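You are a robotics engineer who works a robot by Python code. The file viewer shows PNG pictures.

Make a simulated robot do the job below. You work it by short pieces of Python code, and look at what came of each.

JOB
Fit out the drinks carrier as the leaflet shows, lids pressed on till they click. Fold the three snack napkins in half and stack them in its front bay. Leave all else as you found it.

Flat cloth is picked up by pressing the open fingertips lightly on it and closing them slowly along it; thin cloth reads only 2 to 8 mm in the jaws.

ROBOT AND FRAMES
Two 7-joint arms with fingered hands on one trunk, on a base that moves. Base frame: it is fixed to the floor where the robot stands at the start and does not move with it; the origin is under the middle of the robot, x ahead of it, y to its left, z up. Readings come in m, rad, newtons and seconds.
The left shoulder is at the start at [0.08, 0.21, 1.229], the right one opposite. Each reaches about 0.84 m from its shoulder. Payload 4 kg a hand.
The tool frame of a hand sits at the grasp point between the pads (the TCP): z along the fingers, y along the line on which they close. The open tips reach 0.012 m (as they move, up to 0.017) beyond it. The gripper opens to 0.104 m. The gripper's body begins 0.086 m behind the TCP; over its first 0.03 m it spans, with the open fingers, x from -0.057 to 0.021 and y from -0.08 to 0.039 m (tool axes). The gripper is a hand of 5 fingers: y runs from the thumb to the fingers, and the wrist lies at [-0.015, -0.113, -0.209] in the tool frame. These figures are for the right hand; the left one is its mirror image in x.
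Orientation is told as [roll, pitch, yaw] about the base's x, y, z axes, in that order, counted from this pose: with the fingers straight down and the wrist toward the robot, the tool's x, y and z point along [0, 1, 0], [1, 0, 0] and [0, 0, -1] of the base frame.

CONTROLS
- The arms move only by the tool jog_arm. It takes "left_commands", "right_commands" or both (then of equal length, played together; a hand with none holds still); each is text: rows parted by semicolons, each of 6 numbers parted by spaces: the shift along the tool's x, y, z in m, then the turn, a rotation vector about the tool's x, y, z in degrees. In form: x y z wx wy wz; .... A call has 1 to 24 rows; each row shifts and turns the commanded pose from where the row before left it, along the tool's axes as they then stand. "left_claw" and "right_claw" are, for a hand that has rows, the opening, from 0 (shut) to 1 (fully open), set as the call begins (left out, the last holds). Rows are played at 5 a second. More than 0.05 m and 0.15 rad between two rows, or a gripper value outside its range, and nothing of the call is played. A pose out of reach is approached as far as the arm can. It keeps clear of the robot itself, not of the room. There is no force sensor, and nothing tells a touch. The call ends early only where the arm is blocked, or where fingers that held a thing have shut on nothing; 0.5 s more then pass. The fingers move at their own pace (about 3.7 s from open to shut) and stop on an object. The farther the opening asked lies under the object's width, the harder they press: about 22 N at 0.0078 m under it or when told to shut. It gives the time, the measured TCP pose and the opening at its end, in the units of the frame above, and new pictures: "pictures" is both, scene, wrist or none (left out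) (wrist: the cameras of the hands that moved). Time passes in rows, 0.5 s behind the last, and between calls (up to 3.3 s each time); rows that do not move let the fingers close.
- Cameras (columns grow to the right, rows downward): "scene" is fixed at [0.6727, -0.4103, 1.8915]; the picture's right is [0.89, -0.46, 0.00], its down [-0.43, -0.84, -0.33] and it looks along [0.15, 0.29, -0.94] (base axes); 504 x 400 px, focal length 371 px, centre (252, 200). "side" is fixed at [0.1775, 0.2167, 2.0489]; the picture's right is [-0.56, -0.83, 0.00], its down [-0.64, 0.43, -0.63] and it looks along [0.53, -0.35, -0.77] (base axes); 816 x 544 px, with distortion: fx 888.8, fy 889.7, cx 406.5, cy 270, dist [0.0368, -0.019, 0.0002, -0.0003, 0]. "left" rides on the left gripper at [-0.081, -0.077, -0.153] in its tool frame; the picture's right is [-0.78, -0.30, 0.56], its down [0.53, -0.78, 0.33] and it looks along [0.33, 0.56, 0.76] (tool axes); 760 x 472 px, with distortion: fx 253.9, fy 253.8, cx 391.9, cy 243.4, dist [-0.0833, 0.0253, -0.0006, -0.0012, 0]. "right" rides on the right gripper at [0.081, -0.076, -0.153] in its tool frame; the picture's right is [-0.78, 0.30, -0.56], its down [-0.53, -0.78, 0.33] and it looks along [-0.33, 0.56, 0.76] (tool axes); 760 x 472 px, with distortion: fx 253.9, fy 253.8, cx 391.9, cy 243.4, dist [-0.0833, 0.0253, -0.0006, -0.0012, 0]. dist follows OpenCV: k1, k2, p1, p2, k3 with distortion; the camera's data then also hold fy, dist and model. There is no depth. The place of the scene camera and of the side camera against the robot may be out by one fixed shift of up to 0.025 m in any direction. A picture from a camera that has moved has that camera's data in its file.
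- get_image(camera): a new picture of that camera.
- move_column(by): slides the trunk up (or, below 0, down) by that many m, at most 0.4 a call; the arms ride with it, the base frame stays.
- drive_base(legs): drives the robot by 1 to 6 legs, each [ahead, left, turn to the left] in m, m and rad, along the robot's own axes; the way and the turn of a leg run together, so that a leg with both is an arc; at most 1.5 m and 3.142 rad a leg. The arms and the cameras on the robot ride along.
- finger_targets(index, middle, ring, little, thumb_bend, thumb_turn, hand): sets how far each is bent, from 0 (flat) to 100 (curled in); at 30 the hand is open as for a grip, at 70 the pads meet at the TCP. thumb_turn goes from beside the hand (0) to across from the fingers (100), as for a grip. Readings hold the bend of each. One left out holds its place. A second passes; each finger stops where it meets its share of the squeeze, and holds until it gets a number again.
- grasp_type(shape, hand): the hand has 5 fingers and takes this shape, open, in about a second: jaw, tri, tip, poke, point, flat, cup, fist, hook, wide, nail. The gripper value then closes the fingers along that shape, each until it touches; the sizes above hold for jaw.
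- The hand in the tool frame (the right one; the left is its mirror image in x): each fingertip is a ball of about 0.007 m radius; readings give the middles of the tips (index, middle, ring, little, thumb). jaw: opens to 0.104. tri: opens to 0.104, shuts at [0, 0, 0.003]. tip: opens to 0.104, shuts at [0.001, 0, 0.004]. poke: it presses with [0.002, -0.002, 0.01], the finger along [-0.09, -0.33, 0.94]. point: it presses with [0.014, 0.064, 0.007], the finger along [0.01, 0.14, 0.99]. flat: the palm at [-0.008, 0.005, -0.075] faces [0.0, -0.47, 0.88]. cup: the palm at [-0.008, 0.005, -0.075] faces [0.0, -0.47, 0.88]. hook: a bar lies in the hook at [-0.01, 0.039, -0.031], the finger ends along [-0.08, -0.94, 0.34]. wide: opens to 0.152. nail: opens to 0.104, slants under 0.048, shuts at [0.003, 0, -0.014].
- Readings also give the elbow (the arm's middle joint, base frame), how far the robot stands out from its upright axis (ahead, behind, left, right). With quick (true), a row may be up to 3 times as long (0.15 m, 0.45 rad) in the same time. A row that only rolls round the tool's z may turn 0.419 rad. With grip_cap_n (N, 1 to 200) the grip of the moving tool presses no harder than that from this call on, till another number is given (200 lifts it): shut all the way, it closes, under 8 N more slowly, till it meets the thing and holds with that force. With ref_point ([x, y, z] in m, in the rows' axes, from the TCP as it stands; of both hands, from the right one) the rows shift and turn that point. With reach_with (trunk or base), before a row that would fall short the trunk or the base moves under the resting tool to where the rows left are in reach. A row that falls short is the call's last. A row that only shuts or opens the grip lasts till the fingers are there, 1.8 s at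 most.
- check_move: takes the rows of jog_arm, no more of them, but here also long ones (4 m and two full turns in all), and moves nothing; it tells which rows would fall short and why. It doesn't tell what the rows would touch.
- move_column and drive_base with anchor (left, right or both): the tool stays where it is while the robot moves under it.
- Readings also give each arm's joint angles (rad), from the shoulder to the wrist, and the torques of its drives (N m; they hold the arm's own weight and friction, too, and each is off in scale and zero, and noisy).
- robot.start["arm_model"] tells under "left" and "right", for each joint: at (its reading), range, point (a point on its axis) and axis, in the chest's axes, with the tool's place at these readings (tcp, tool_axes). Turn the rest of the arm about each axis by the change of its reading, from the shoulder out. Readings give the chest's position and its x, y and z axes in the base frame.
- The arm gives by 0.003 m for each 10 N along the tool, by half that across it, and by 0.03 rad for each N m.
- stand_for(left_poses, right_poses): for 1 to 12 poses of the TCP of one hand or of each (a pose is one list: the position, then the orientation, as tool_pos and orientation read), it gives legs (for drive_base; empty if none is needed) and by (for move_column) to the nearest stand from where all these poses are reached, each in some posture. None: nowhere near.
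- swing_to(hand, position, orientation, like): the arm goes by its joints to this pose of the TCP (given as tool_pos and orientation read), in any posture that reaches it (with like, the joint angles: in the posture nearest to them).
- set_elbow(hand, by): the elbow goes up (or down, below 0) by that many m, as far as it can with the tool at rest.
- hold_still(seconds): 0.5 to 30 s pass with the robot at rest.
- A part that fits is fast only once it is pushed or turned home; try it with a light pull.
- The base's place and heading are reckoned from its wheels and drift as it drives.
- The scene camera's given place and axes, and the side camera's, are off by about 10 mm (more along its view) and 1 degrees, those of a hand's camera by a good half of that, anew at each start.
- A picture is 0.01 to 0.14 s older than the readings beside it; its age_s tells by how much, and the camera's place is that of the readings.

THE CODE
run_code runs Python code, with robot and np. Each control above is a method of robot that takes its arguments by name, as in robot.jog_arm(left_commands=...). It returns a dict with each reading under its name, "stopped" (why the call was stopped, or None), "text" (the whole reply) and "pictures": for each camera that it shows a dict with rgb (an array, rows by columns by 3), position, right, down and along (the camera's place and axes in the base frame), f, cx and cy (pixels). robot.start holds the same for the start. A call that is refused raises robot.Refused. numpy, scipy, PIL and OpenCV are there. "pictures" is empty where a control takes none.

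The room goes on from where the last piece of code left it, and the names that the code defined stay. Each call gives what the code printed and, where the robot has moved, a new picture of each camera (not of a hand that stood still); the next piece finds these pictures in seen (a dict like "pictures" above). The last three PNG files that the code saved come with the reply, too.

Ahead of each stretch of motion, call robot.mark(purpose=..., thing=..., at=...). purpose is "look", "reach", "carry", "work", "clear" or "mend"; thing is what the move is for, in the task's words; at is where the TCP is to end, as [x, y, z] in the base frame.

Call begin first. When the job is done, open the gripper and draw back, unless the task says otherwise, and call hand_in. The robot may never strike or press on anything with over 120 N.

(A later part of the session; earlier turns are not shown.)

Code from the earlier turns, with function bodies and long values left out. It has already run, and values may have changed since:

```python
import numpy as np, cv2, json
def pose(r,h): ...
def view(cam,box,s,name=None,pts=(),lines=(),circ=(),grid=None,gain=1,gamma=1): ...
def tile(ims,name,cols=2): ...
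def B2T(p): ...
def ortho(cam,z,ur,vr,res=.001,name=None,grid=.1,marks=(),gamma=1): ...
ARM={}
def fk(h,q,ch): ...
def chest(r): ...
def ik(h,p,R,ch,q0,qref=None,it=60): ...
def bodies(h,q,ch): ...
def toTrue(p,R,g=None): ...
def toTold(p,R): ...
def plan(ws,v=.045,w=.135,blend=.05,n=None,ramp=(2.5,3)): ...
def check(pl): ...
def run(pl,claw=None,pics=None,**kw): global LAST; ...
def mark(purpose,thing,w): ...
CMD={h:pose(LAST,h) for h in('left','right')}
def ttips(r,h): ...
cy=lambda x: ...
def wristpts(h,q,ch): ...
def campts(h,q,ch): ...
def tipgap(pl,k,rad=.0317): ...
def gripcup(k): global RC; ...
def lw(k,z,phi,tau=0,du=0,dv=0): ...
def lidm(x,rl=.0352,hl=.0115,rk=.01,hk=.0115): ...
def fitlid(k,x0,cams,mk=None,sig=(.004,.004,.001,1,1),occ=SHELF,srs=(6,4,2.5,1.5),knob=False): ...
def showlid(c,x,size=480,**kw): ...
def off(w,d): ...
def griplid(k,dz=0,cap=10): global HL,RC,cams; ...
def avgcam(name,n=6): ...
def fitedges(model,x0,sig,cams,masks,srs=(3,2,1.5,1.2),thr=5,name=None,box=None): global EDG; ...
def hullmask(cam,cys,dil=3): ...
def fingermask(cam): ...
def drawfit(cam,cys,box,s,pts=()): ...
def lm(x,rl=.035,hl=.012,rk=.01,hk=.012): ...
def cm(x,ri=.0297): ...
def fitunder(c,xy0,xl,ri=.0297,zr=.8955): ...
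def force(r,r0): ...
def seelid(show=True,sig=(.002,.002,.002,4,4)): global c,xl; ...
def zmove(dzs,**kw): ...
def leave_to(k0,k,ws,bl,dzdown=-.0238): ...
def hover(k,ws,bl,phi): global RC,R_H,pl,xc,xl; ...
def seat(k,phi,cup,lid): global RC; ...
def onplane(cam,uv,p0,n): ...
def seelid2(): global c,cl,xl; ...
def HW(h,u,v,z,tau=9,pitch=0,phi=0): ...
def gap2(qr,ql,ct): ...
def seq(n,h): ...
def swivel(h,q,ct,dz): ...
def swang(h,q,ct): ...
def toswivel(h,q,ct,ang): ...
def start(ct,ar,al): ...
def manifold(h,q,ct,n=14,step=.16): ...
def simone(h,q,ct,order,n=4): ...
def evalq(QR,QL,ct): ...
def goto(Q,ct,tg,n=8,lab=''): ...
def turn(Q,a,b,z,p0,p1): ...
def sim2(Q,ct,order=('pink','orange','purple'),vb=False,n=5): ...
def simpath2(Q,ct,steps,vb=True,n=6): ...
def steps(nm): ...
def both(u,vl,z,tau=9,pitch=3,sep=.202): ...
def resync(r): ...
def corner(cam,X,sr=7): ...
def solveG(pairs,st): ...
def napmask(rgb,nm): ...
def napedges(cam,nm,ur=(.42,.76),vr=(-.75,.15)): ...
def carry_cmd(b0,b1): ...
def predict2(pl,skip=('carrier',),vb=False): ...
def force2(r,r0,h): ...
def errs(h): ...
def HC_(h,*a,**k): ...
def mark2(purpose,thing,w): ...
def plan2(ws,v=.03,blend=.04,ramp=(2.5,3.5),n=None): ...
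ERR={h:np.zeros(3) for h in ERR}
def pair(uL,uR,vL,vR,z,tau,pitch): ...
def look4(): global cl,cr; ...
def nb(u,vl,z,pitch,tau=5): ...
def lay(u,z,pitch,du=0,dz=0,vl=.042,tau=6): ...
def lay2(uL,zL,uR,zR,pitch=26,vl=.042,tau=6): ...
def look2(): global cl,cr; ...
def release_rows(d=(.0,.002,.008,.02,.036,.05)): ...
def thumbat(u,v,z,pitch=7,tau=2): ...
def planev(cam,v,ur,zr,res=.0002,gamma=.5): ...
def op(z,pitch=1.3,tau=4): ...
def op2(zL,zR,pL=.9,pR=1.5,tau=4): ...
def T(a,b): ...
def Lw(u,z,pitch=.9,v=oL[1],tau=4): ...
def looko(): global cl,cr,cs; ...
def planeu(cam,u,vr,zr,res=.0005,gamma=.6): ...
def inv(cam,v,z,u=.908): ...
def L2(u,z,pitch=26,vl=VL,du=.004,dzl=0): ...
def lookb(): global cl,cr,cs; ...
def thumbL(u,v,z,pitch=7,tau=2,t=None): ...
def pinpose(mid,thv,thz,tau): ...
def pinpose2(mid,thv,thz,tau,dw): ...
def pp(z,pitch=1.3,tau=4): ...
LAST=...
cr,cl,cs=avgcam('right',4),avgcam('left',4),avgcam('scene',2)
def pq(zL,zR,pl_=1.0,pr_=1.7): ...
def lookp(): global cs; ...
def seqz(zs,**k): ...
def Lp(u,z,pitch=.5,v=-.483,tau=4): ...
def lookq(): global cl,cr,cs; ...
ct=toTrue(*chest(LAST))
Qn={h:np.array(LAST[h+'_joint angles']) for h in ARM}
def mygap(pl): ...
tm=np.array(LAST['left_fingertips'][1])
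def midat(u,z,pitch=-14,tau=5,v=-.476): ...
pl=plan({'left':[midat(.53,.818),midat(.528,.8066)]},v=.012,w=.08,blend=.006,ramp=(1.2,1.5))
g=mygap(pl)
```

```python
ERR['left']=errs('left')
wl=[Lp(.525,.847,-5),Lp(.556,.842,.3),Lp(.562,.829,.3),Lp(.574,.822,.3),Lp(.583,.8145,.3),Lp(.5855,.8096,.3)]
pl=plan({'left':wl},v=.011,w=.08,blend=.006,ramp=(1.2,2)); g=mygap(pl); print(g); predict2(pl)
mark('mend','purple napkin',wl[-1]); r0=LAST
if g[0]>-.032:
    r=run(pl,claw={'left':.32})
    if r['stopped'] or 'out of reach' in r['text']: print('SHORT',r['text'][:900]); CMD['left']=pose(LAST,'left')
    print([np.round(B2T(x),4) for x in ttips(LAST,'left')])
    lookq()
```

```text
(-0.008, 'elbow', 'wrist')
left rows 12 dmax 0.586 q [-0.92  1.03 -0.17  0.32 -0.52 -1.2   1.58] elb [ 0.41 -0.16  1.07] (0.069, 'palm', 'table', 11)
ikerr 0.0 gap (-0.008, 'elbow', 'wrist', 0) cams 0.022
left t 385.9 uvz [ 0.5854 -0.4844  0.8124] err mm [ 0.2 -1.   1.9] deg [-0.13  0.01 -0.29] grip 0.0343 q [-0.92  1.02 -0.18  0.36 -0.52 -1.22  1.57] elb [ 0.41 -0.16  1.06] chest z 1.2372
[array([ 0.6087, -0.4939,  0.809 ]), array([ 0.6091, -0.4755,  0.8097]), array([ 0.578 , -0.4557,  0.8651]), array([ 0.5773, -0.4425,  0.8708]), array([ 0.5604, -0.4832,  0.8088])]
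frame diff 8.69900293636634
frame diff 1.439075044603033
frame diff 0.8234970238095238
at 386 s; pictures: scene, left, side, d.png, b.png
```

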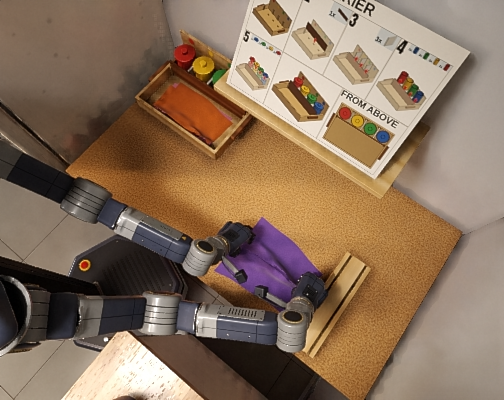

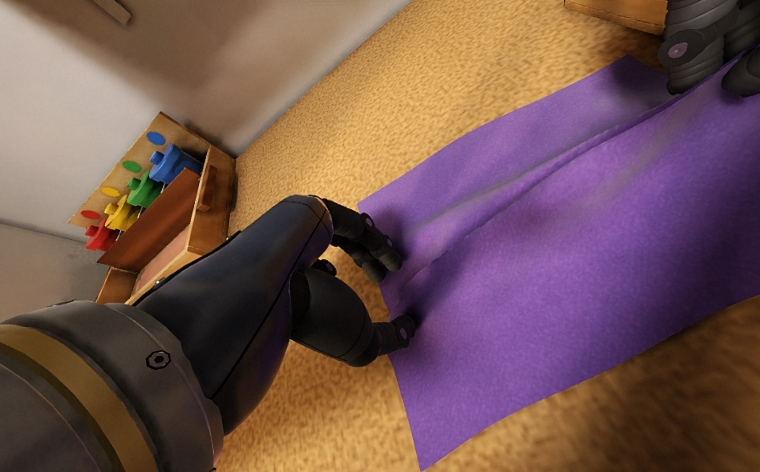

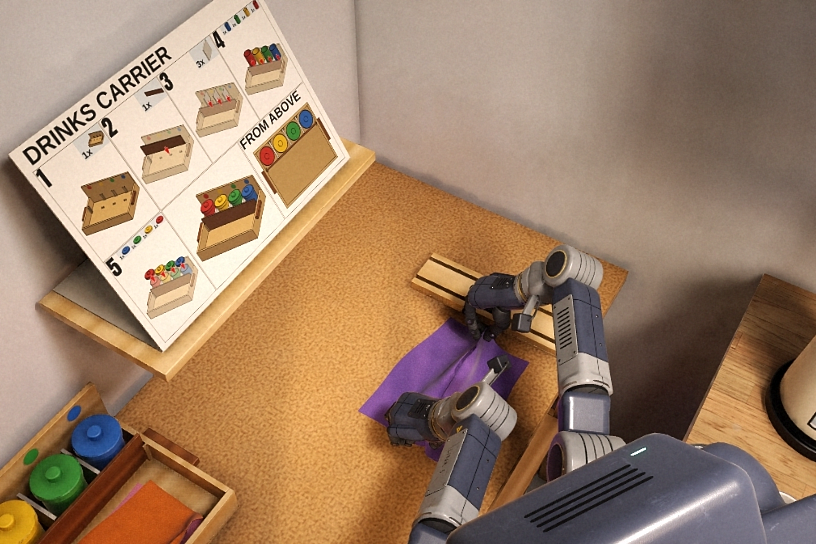

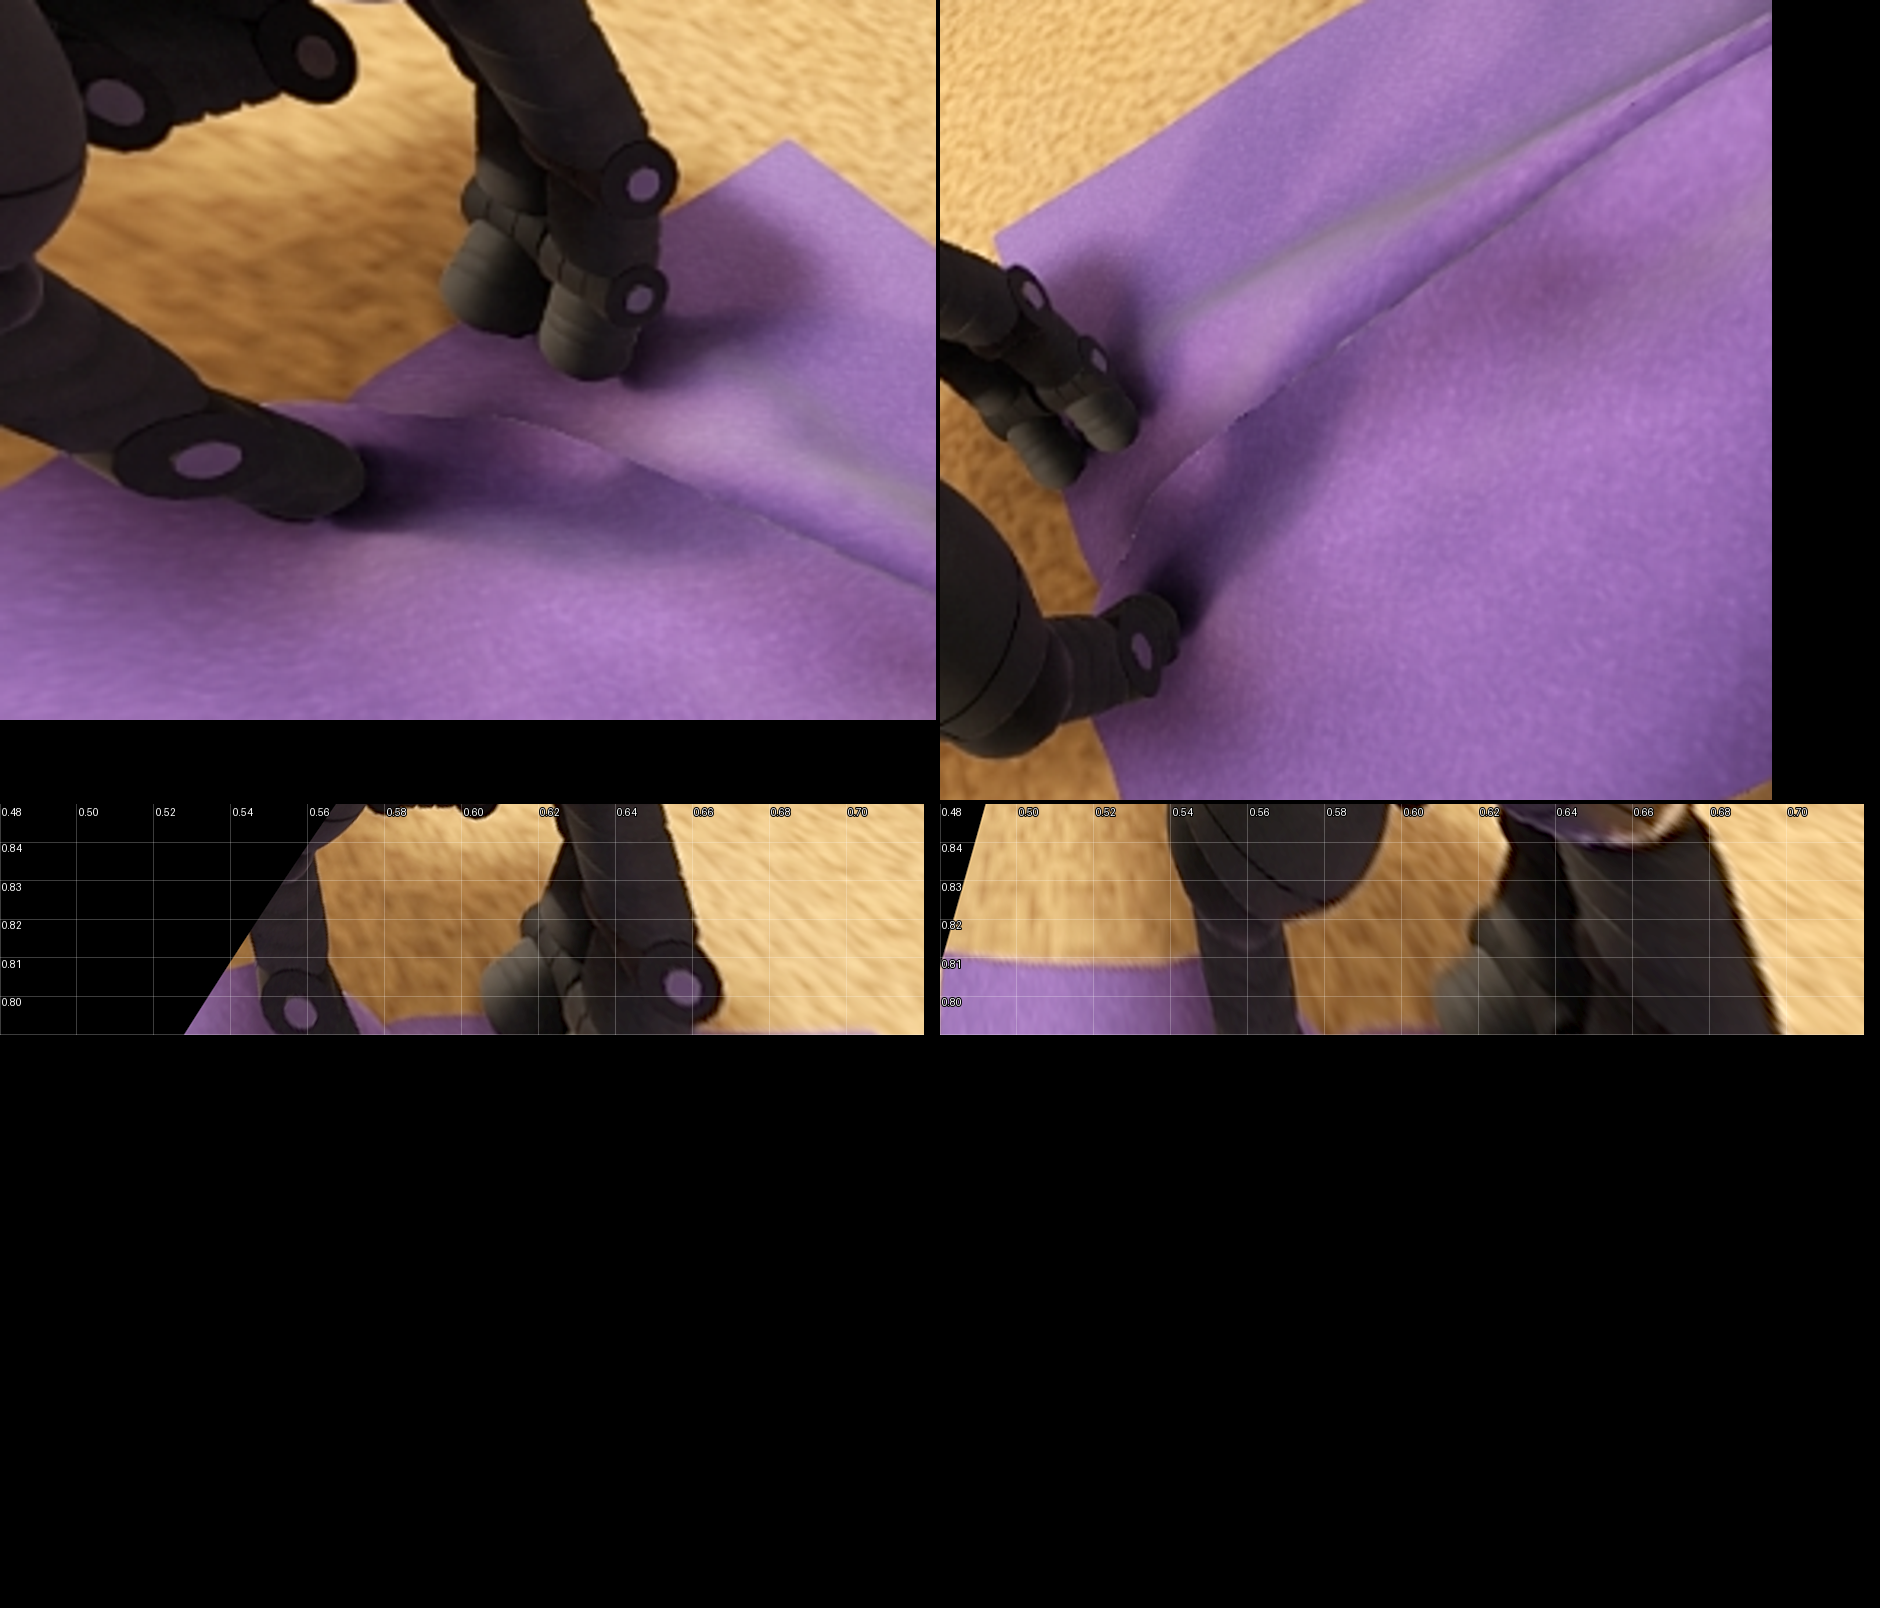

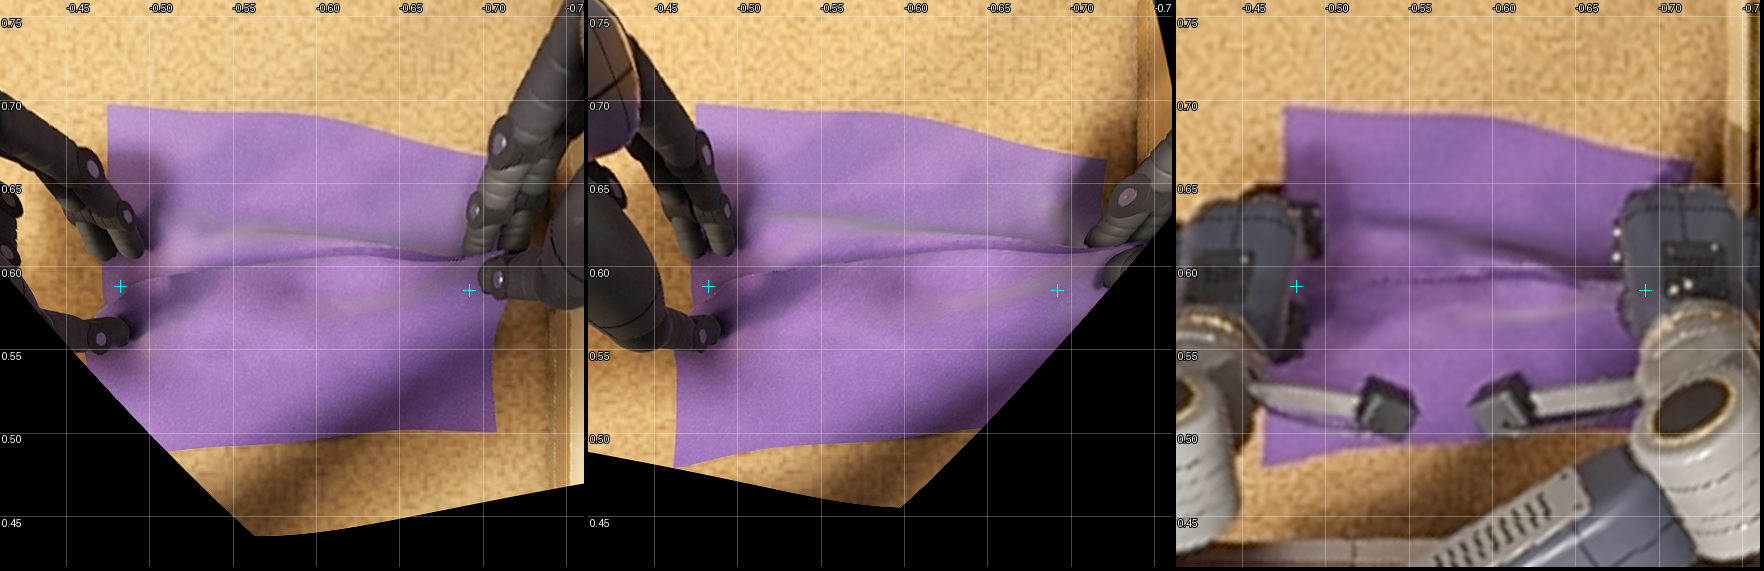

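```python
r=run({'left':[toTold(*Lp(u,.8094,.3)) for u in np.linspace(.585,.581,7)]},claw={'left':.70})
if r['stopped'] or 'out of reach' in r['text']: print('SHORT',r['text'][:900]); CMD['left']=pose(LAST,'left')
print([np.round(B2T(x),4) for x in ttips(LAST,'left')])
def lookq():
    global cr,cl,cs
    cr,cl,cs=avgcam('right',4),avgcam('left',4),avgcam('scene',2)
    tile([view(cr,(0,50,260,250),3.6,gamma=.8),view(cl,(340,160,600,420),2.8,gamma=.8)],'d.png',cols=2)
    tile([ortho(c,.801,(.44,.72),(-.62,-.43),res=.0004,grid=.02,gamma=.7) for c in (cr,cl,cs)],'b.png',cols=3)
lookq()
```

```text
left t 391.9 uvz [ 0.5829 -0.4848  0.8123] err mm [ 2.2 -1.4  2. ] deg [-0.18 -0.33 -0.18] grip 0.0574 q [-0.93  1.01 -0.18  0.37 -0.52 -1.22  1.57] elb [ 0.41 -0.16  1.06] chest z 1.2371
[array([ 0.6159, -0.4931,  0.8086]), array([ 0.6271, -0.4772,  0.8074]), array([ 0.5767, -0.4553,  0.8712]), array([ 0.5748, -0.4427,  0.8764]), array([ 0.5497, -0.4854,  0.8088])]
frame diff 5.754856155218555
frame diff 2.0959717885816236
frame diff 0.974958664021164
at 392 s; pictures: scene, left, side, d.png, b.png
```

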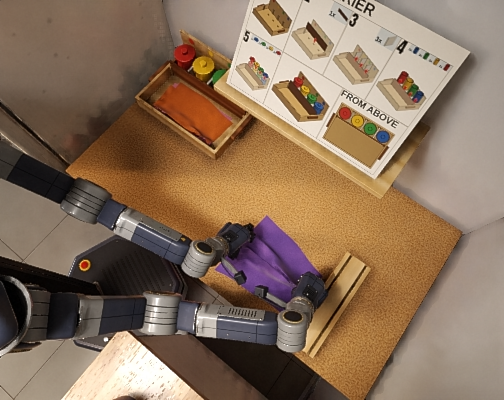

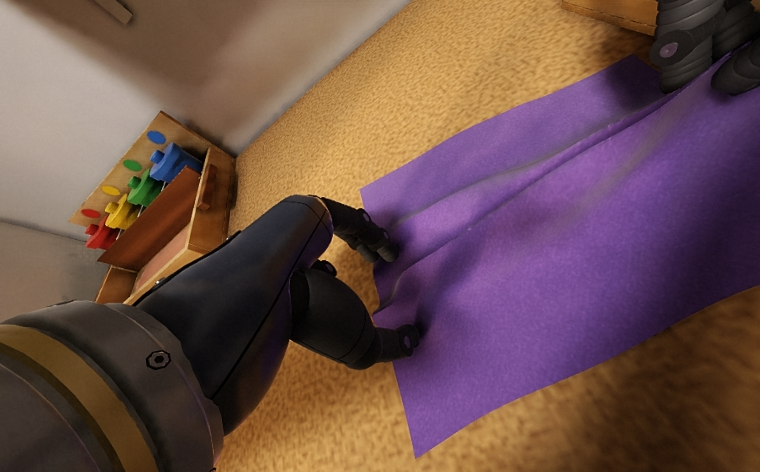

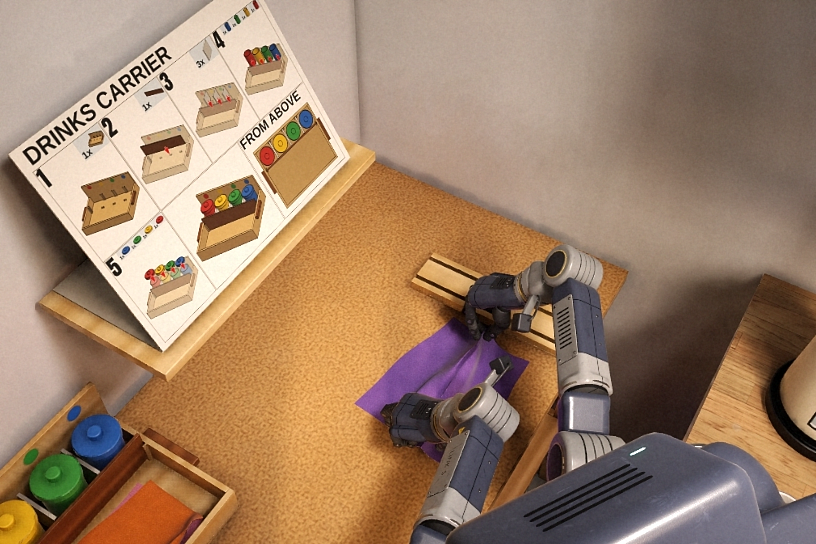

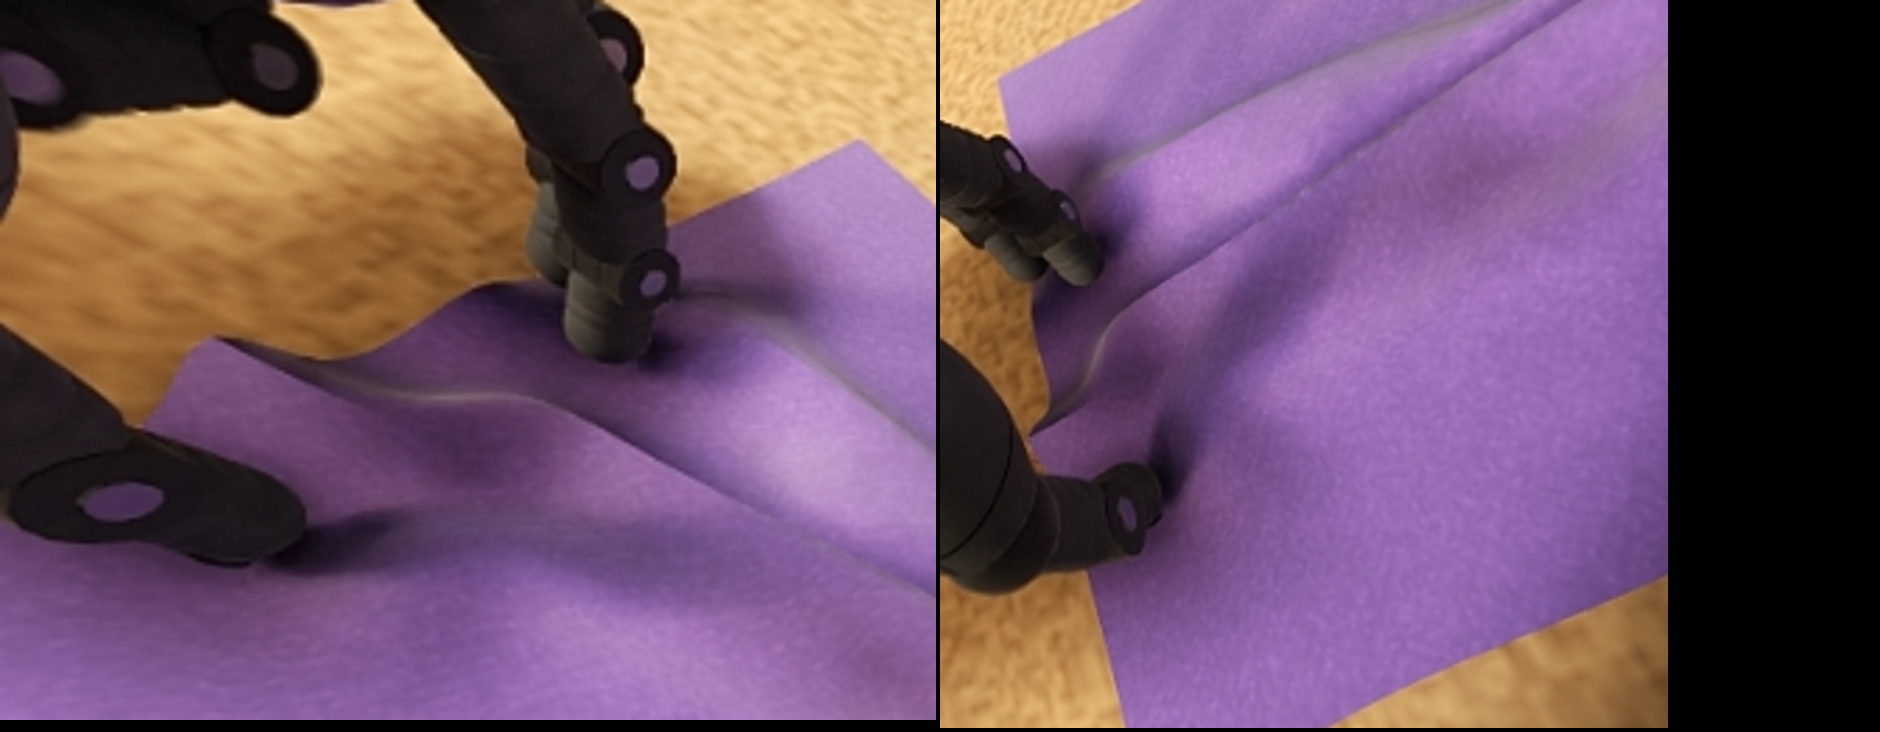

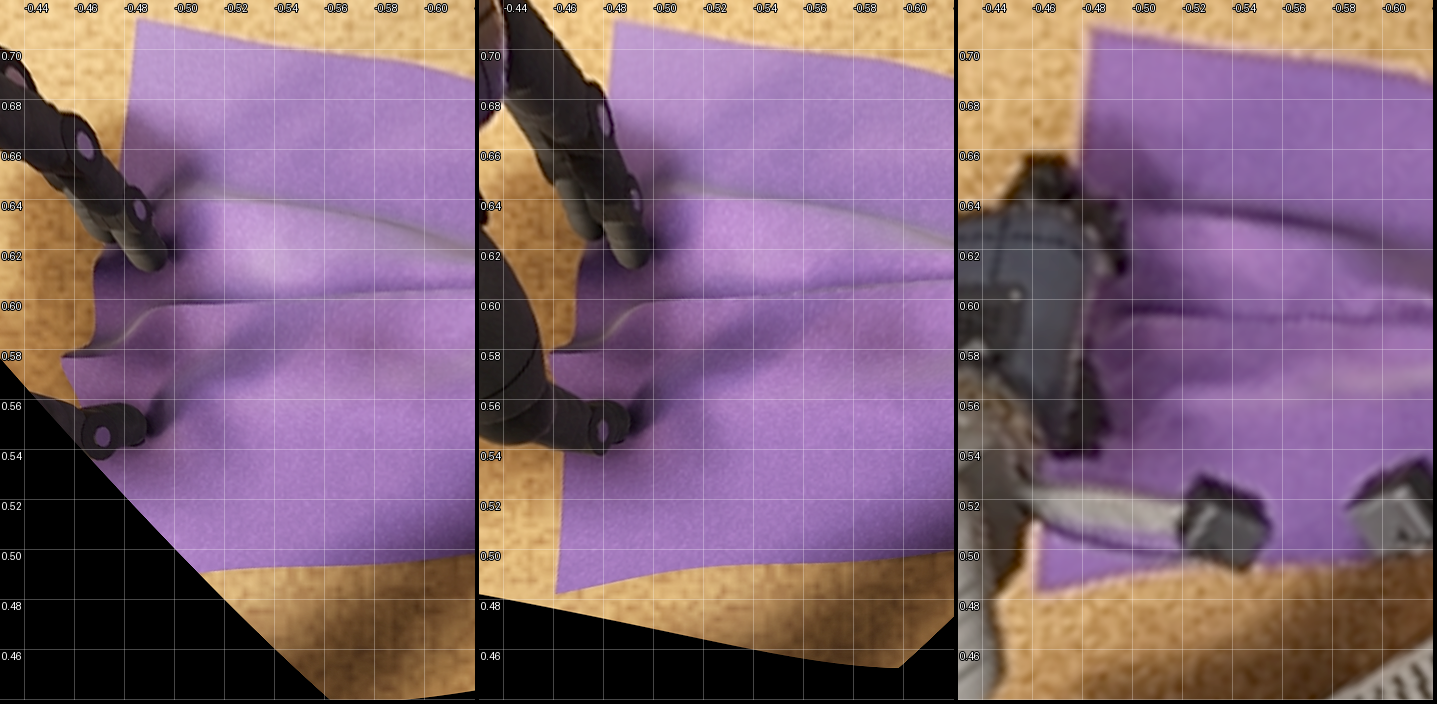

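```python
def Lq(u,v,z,pitch=.6,tau=4,phi=10):
    p,R=HW('left',u,v,z,tau,pitch,phi); return p+ERR['left'],R
ws=[(.582,-.484,.818,0),(.585,-.486,.826,2),(.591,-.491,.829,5),(.596,-.495,.829,8),(.599,-.498,.828,10),(.599,-.498,.826,10),(.599,-.498,.822,10)]
pl={'left':[toTold(*Lq(u,v,z,phi=f)) for u,v,z,f in ws]}
print(mygap(pl)); predict2(pl); check(pl)
p_,R_=Lq(.599,-.498,.81); print([np.round(B2T(p_+R_@np.array(t)),4) for t in ([-.0087,.021,.004],[.0087,.021,.004],[0,-.022,.0033])])
```

```text
(0.008, 'cam', 'cam')
left rows 7 dmax 0.583 q [-0.88  1.02 -0.18  0.37 -0.48 -1.11  1.37] elb [ 0.42 -0.16  1.06] (0.077, 'palm', 'table', 0)
ikerr 0.0 gap (0.008, 'cam', 'cam', 2) cams 0.018
every row is in reach
left fingertips at the last pose, as now bent (base frame): [[0.785, -0.199, 0.82], [0.789, -0.182, 0.819], [0.737, -0.173, 0.878], [0.732, -0.162, 0.883], [0.719, -0.208, 0.819]]
[array([ 0.6178, -0.5108,  0.8077]), array([ 0.6208, -0.4937,  0.8065]), array([ 0.5769, -0.4948,  0.8073])]
at 393 s; pictures: scene, side
```

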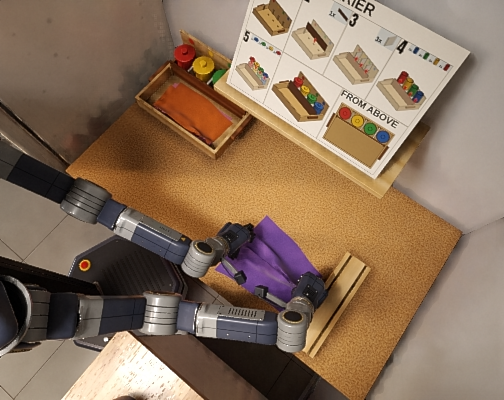

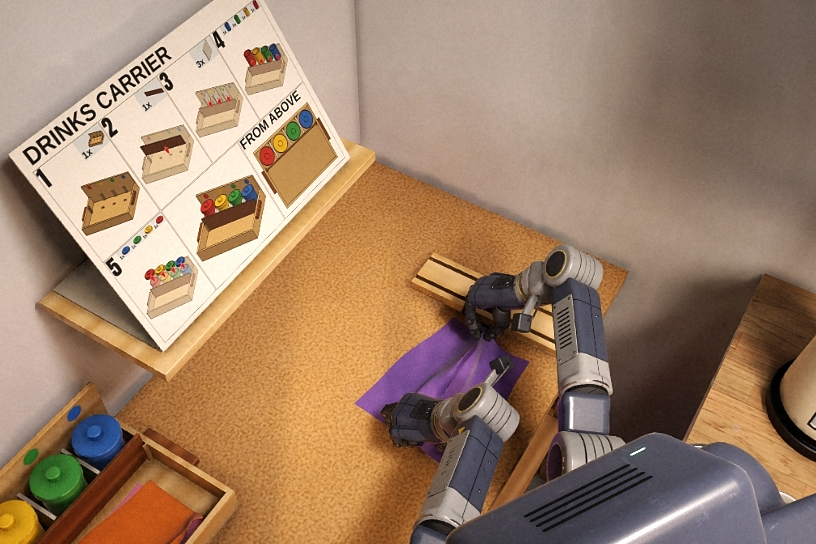

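```python
mark('mend','purple napkin',Lq(.599,-.498,.81))
r=run(pl,claw={'left':.27})
if r['stopped'] or 'out of reach' in r['text']: print('SHORT'); CMD['left']=pose(LAST,'left'); CMD['right']=pose(LAST,'right'); ERR['left']=np.zeros(3); ERR['right']=np.zeros(3)
print([np.round(B2T(x),4) for x in ttips(LAST,'left')], LAST['right_grip_width'])
lookq()
```

```text
left t 393.8 uvz [ 0.596  -0.4954  0.8293] err mm [-2.6  2.9  6.4] deg [ 0.39 -0.04  1.96] grip 0.0306 q [-0.89  1.01 -0.18  0.43 -0.48 -1.18  1.39] elb [ 0.41 -0.15  1.06] chest z 1.2371
STOPPED stopped in row 5 (left hand): the held thing left the tool; the commanded pose is now the measured one
SHORT
[array([ 0.6156, -0.5075,  0.8264]), array([ 0.6207, -0.4897,  0.826 ]), array([ 0.5918, -0.4663,  0.8834]), array([ 0.5931, -0.4545,  0.8885]), array([ 0.5772, -0.4941,  0.8269])] 0.0033
frame diff 2.162762042818912
frame diff 9.373788284269997
frame diff 0.8181167328042328
at 394 s; pictures: scene, left, side, d.png, b.png
```

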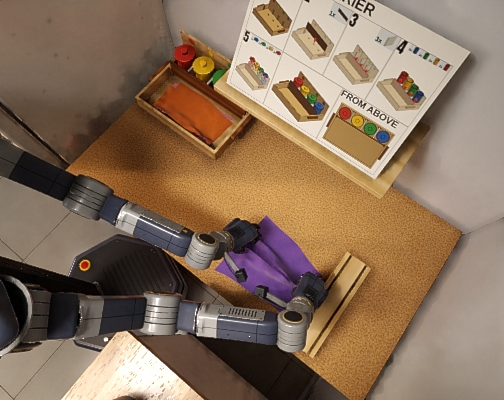

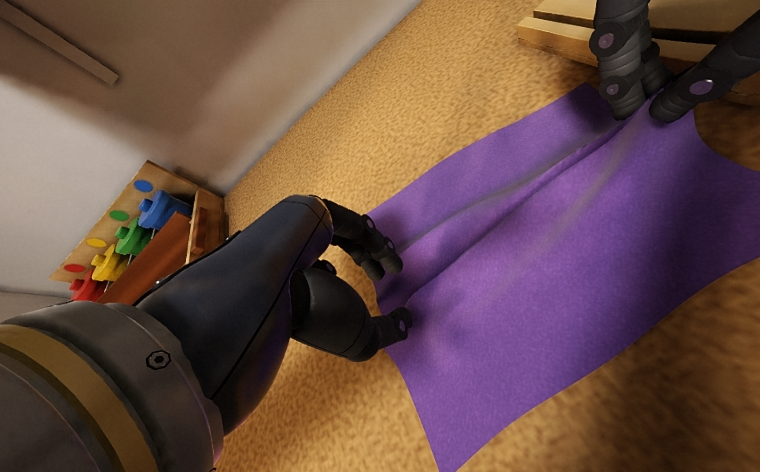

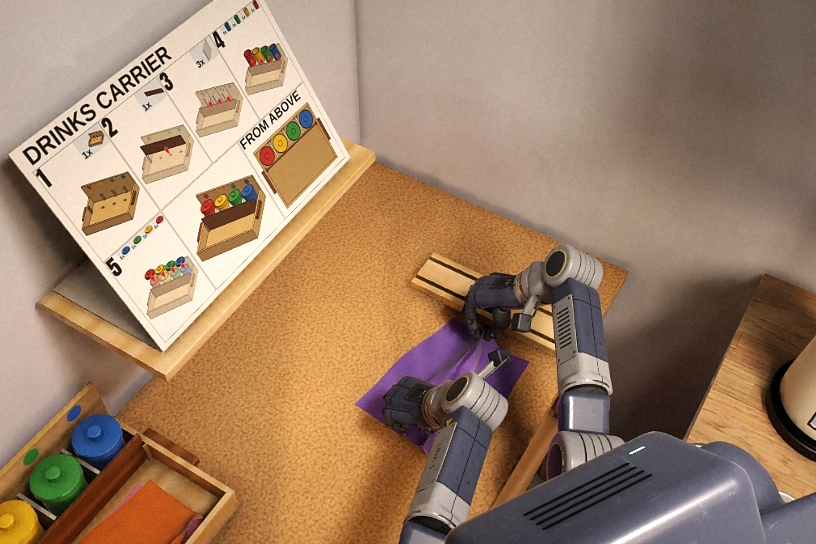

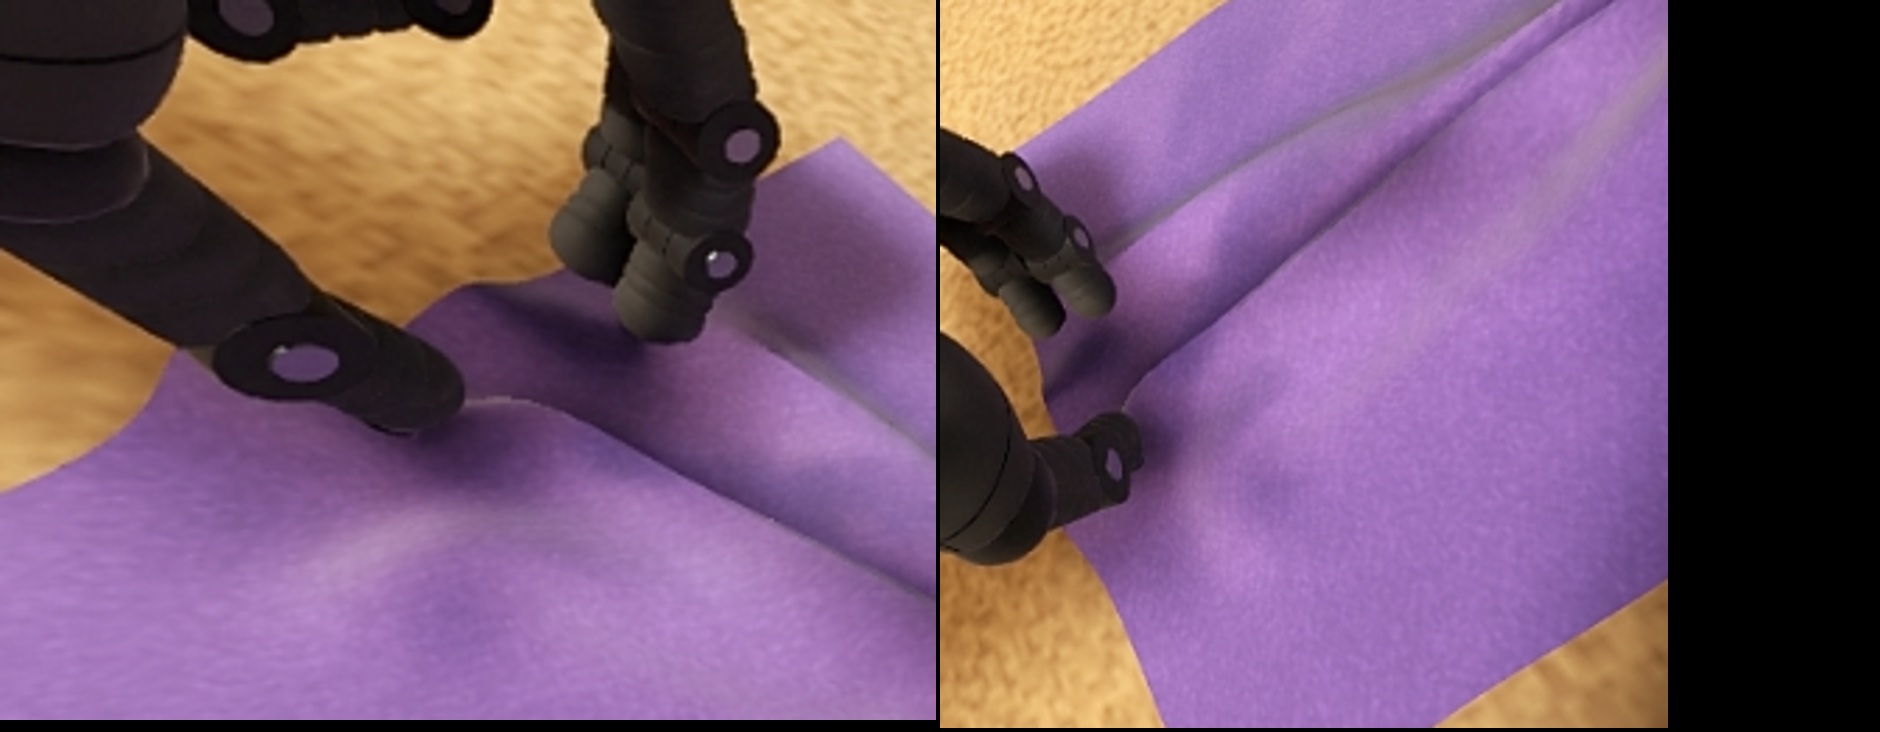

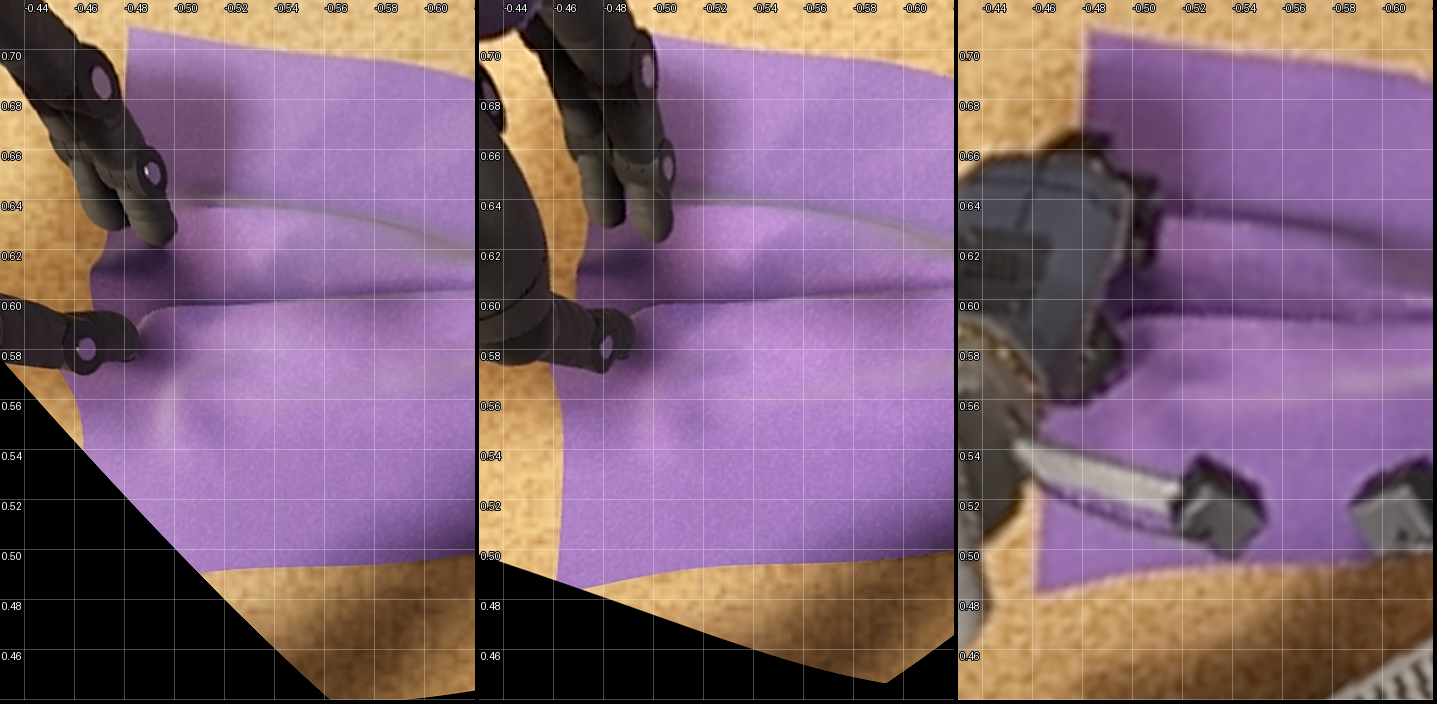

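```python
r0=LAST
pl={'left':[toTold(*Lq(u,v,z,pitch=.5,phi=10)) for u,v,z in ((.597,-.497,.825),(.5975,-.498,.819),(.5975,-.498,.813),(.5975,-.498,.8092))]}
r=run(pl)
if r['stopped'] or 'out of reach' in r['text']: print('SHORT'); CMD['left']=pose(LAST,'left'); CMD['right']=pose(LAST,'right')
print([np.round(B2T(x),4) for x in ttips(LAST,'left')], force2(r,r0,'left'))
lookq()
```

```text
left t 395.1 uvz [ 0.5975 -0.4986  0.8125] err mm [ 0.  -0.6  3.3] deg [-0.44 -0.11  0.18] grip 0.0286 q [-0.89  1.01 -0.18  0.36 -0.49 -1.09  1.4 ] elb [ 0.42 -0.15  1.06] chest z 1.2372
[array([ 0.6167, -0.5113,  0.8098]), array([ 0.6183, -0.4943,  0.8084]), array([ 0.5949, -0.4688,  0.8663]), array([ 0.596 , -0.4553,  0.8703]), array([ 0.5753, -0.4952,  0.8084])] [ 0.6 -1.3 -5.1]
frame diff 1.3615391763306572
frame diff 9.32025721082367
frame diff 0.8179712301587302
at 395 s; pictures: scene, left, side, d.png, b.png
```

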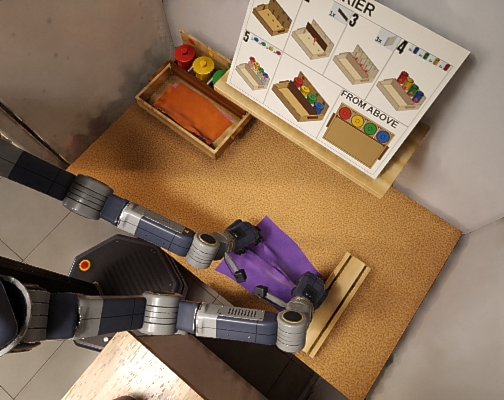

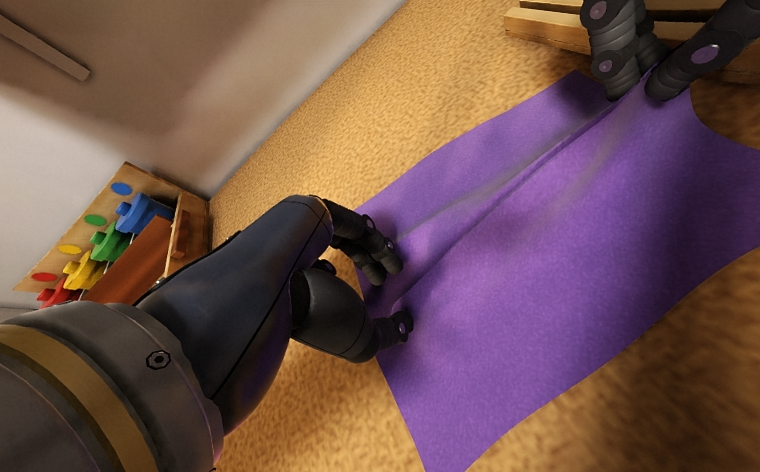

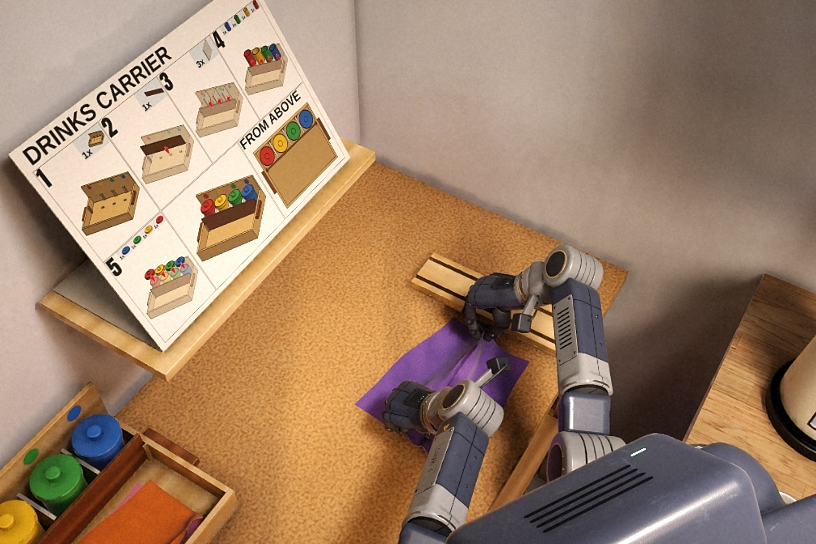

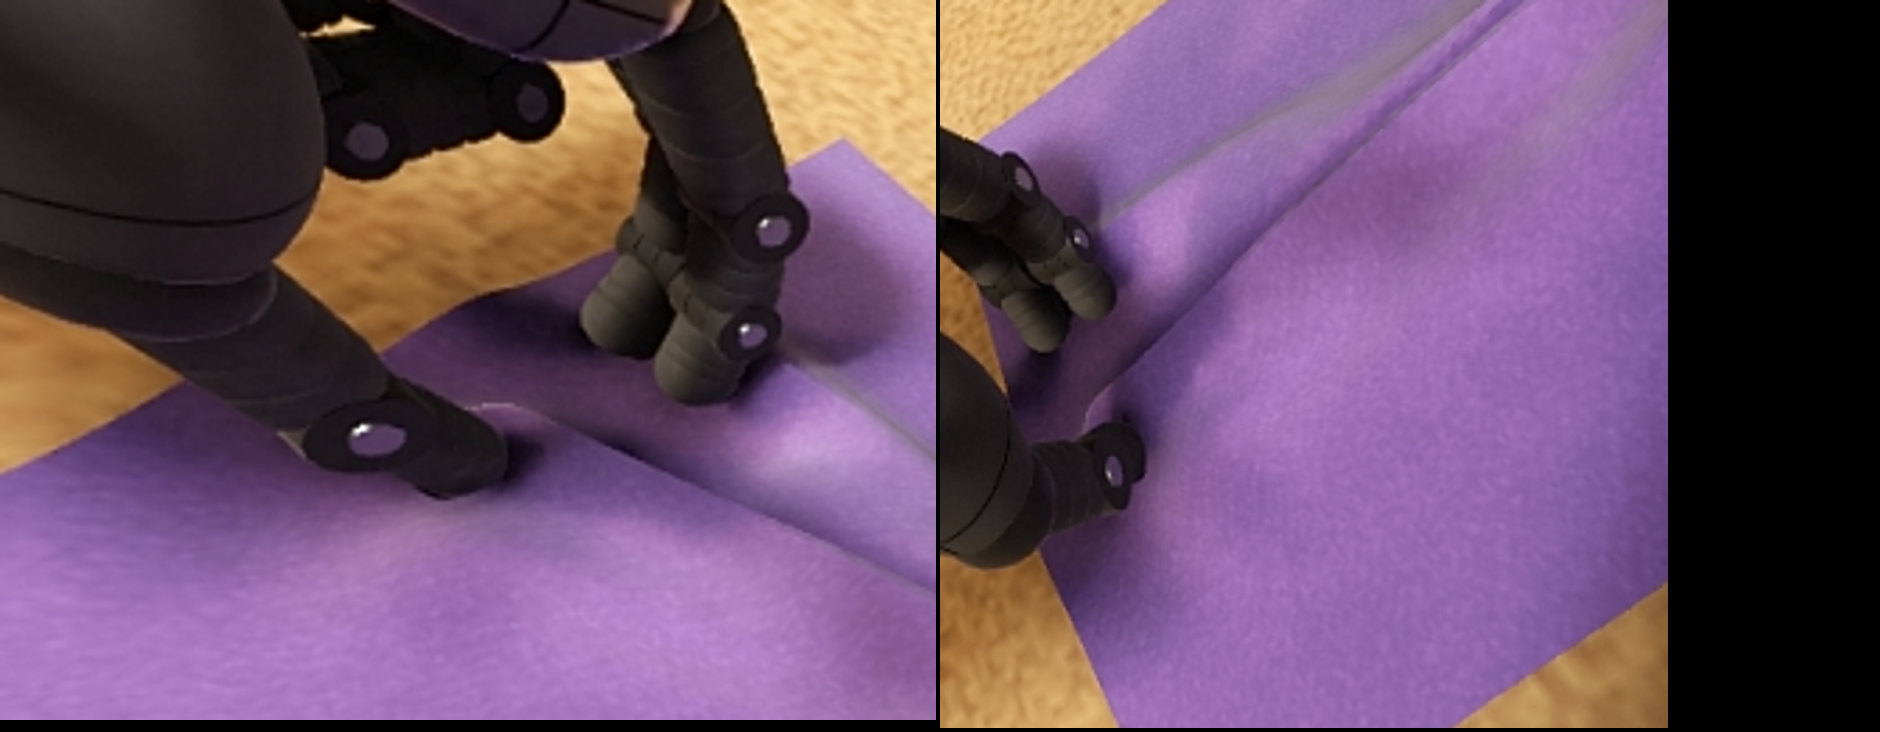

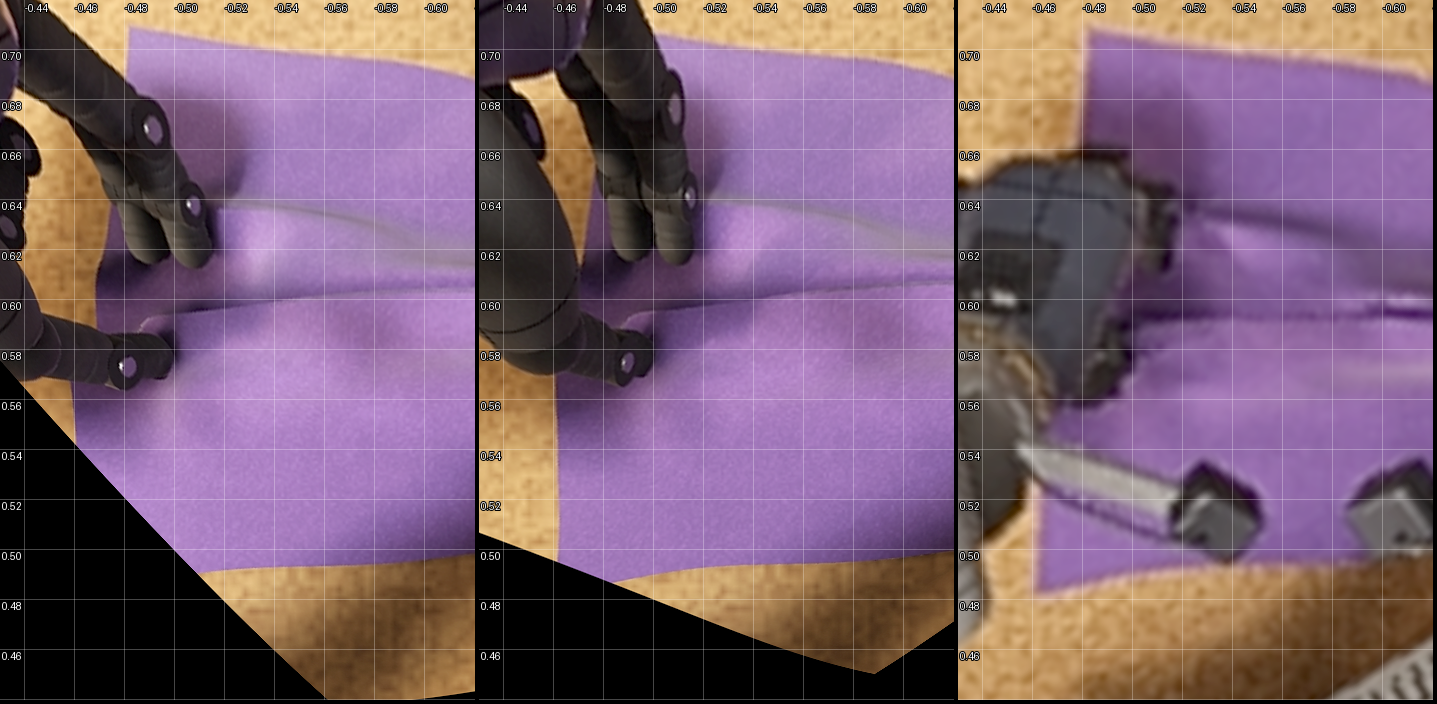

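```python
pl={'left':[toTold(*Lq(.5975,-.498,z,pitch=.8,phi=10)) for z in (.809,.8088,.8086,.8086,.809,.81,.811)]}
r=run(pl,claw={'left':0},grip_cap_n=14)
print([np.round(B2T(x),4) for x in ttips(LAST,'left')], LAST['left_bend'])
if r['stopped'] or 'out of reach' in r['text']: print('SHORT'); CMD['left']=pose(LAST,'left'); CMD['right']=pose(LAST,'right')
else:
    pl=plan({'left':[Lq(.596,-.496,.846,pitch=.8,tau=5,phi=10)]},v=.01,ramp=(2.5,1.5)); print(mygap(pl))
    r=run(pl); print(LAST['left_bend'])
    if r['stopped'] or 'out of reach' in r['text']: print('SHORT'); CMD['left']=pose(LAST,'left'); CMD['right']=pose(LAST,'right')
lookp()
```

```text
left t 397.0 uvz [ 0.5984 -0.4986  0.8128] err mm [ 0.9 -0.6  1.8] deg [ 0.05 -0.3   0.05] grip 0.0044 q [-0.89  1.01 -0.19  0.36 -0.49 -1.1   1.4 ] elb [ 0.42 -0.15  1.06] chest z 1.2371
[array([ 0.5968, -0.5076,  0.8101]), array([ 0.6006, -0.4902,  0.8079]), array([ 0.5954, -0.4692,  0.8668]), array([ 0.5964, -0.4557,  0.8709]), array([ 0.5793, -0.4954,  0.8098])] [71.0, 71.0, 95.0, 96.0, 62.0, 100.0]
(0.011, 'cam', 'cam')
left t 398.7 uvz [ 0.5962 -0.4953  0.8456] err mm [ 0.2  0.7 -0.4] deg [-0.01 -0.12  0.15] grip 0.0 q [-0.87  0.96 -0.17  0.56 -0.47 -1.21  1.32] elb [ 0.42 -0.14  1.05] chest z 1.2371
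[71.0, 72.0, 100.0, 100.0, 65.0, 100.0]
frame diff 6.569105895034196
frame diff 2.3576484909307167
frame diff 0.8333945105820105
at 400 s; pictures: scene, left, side, d.png, b.png
```

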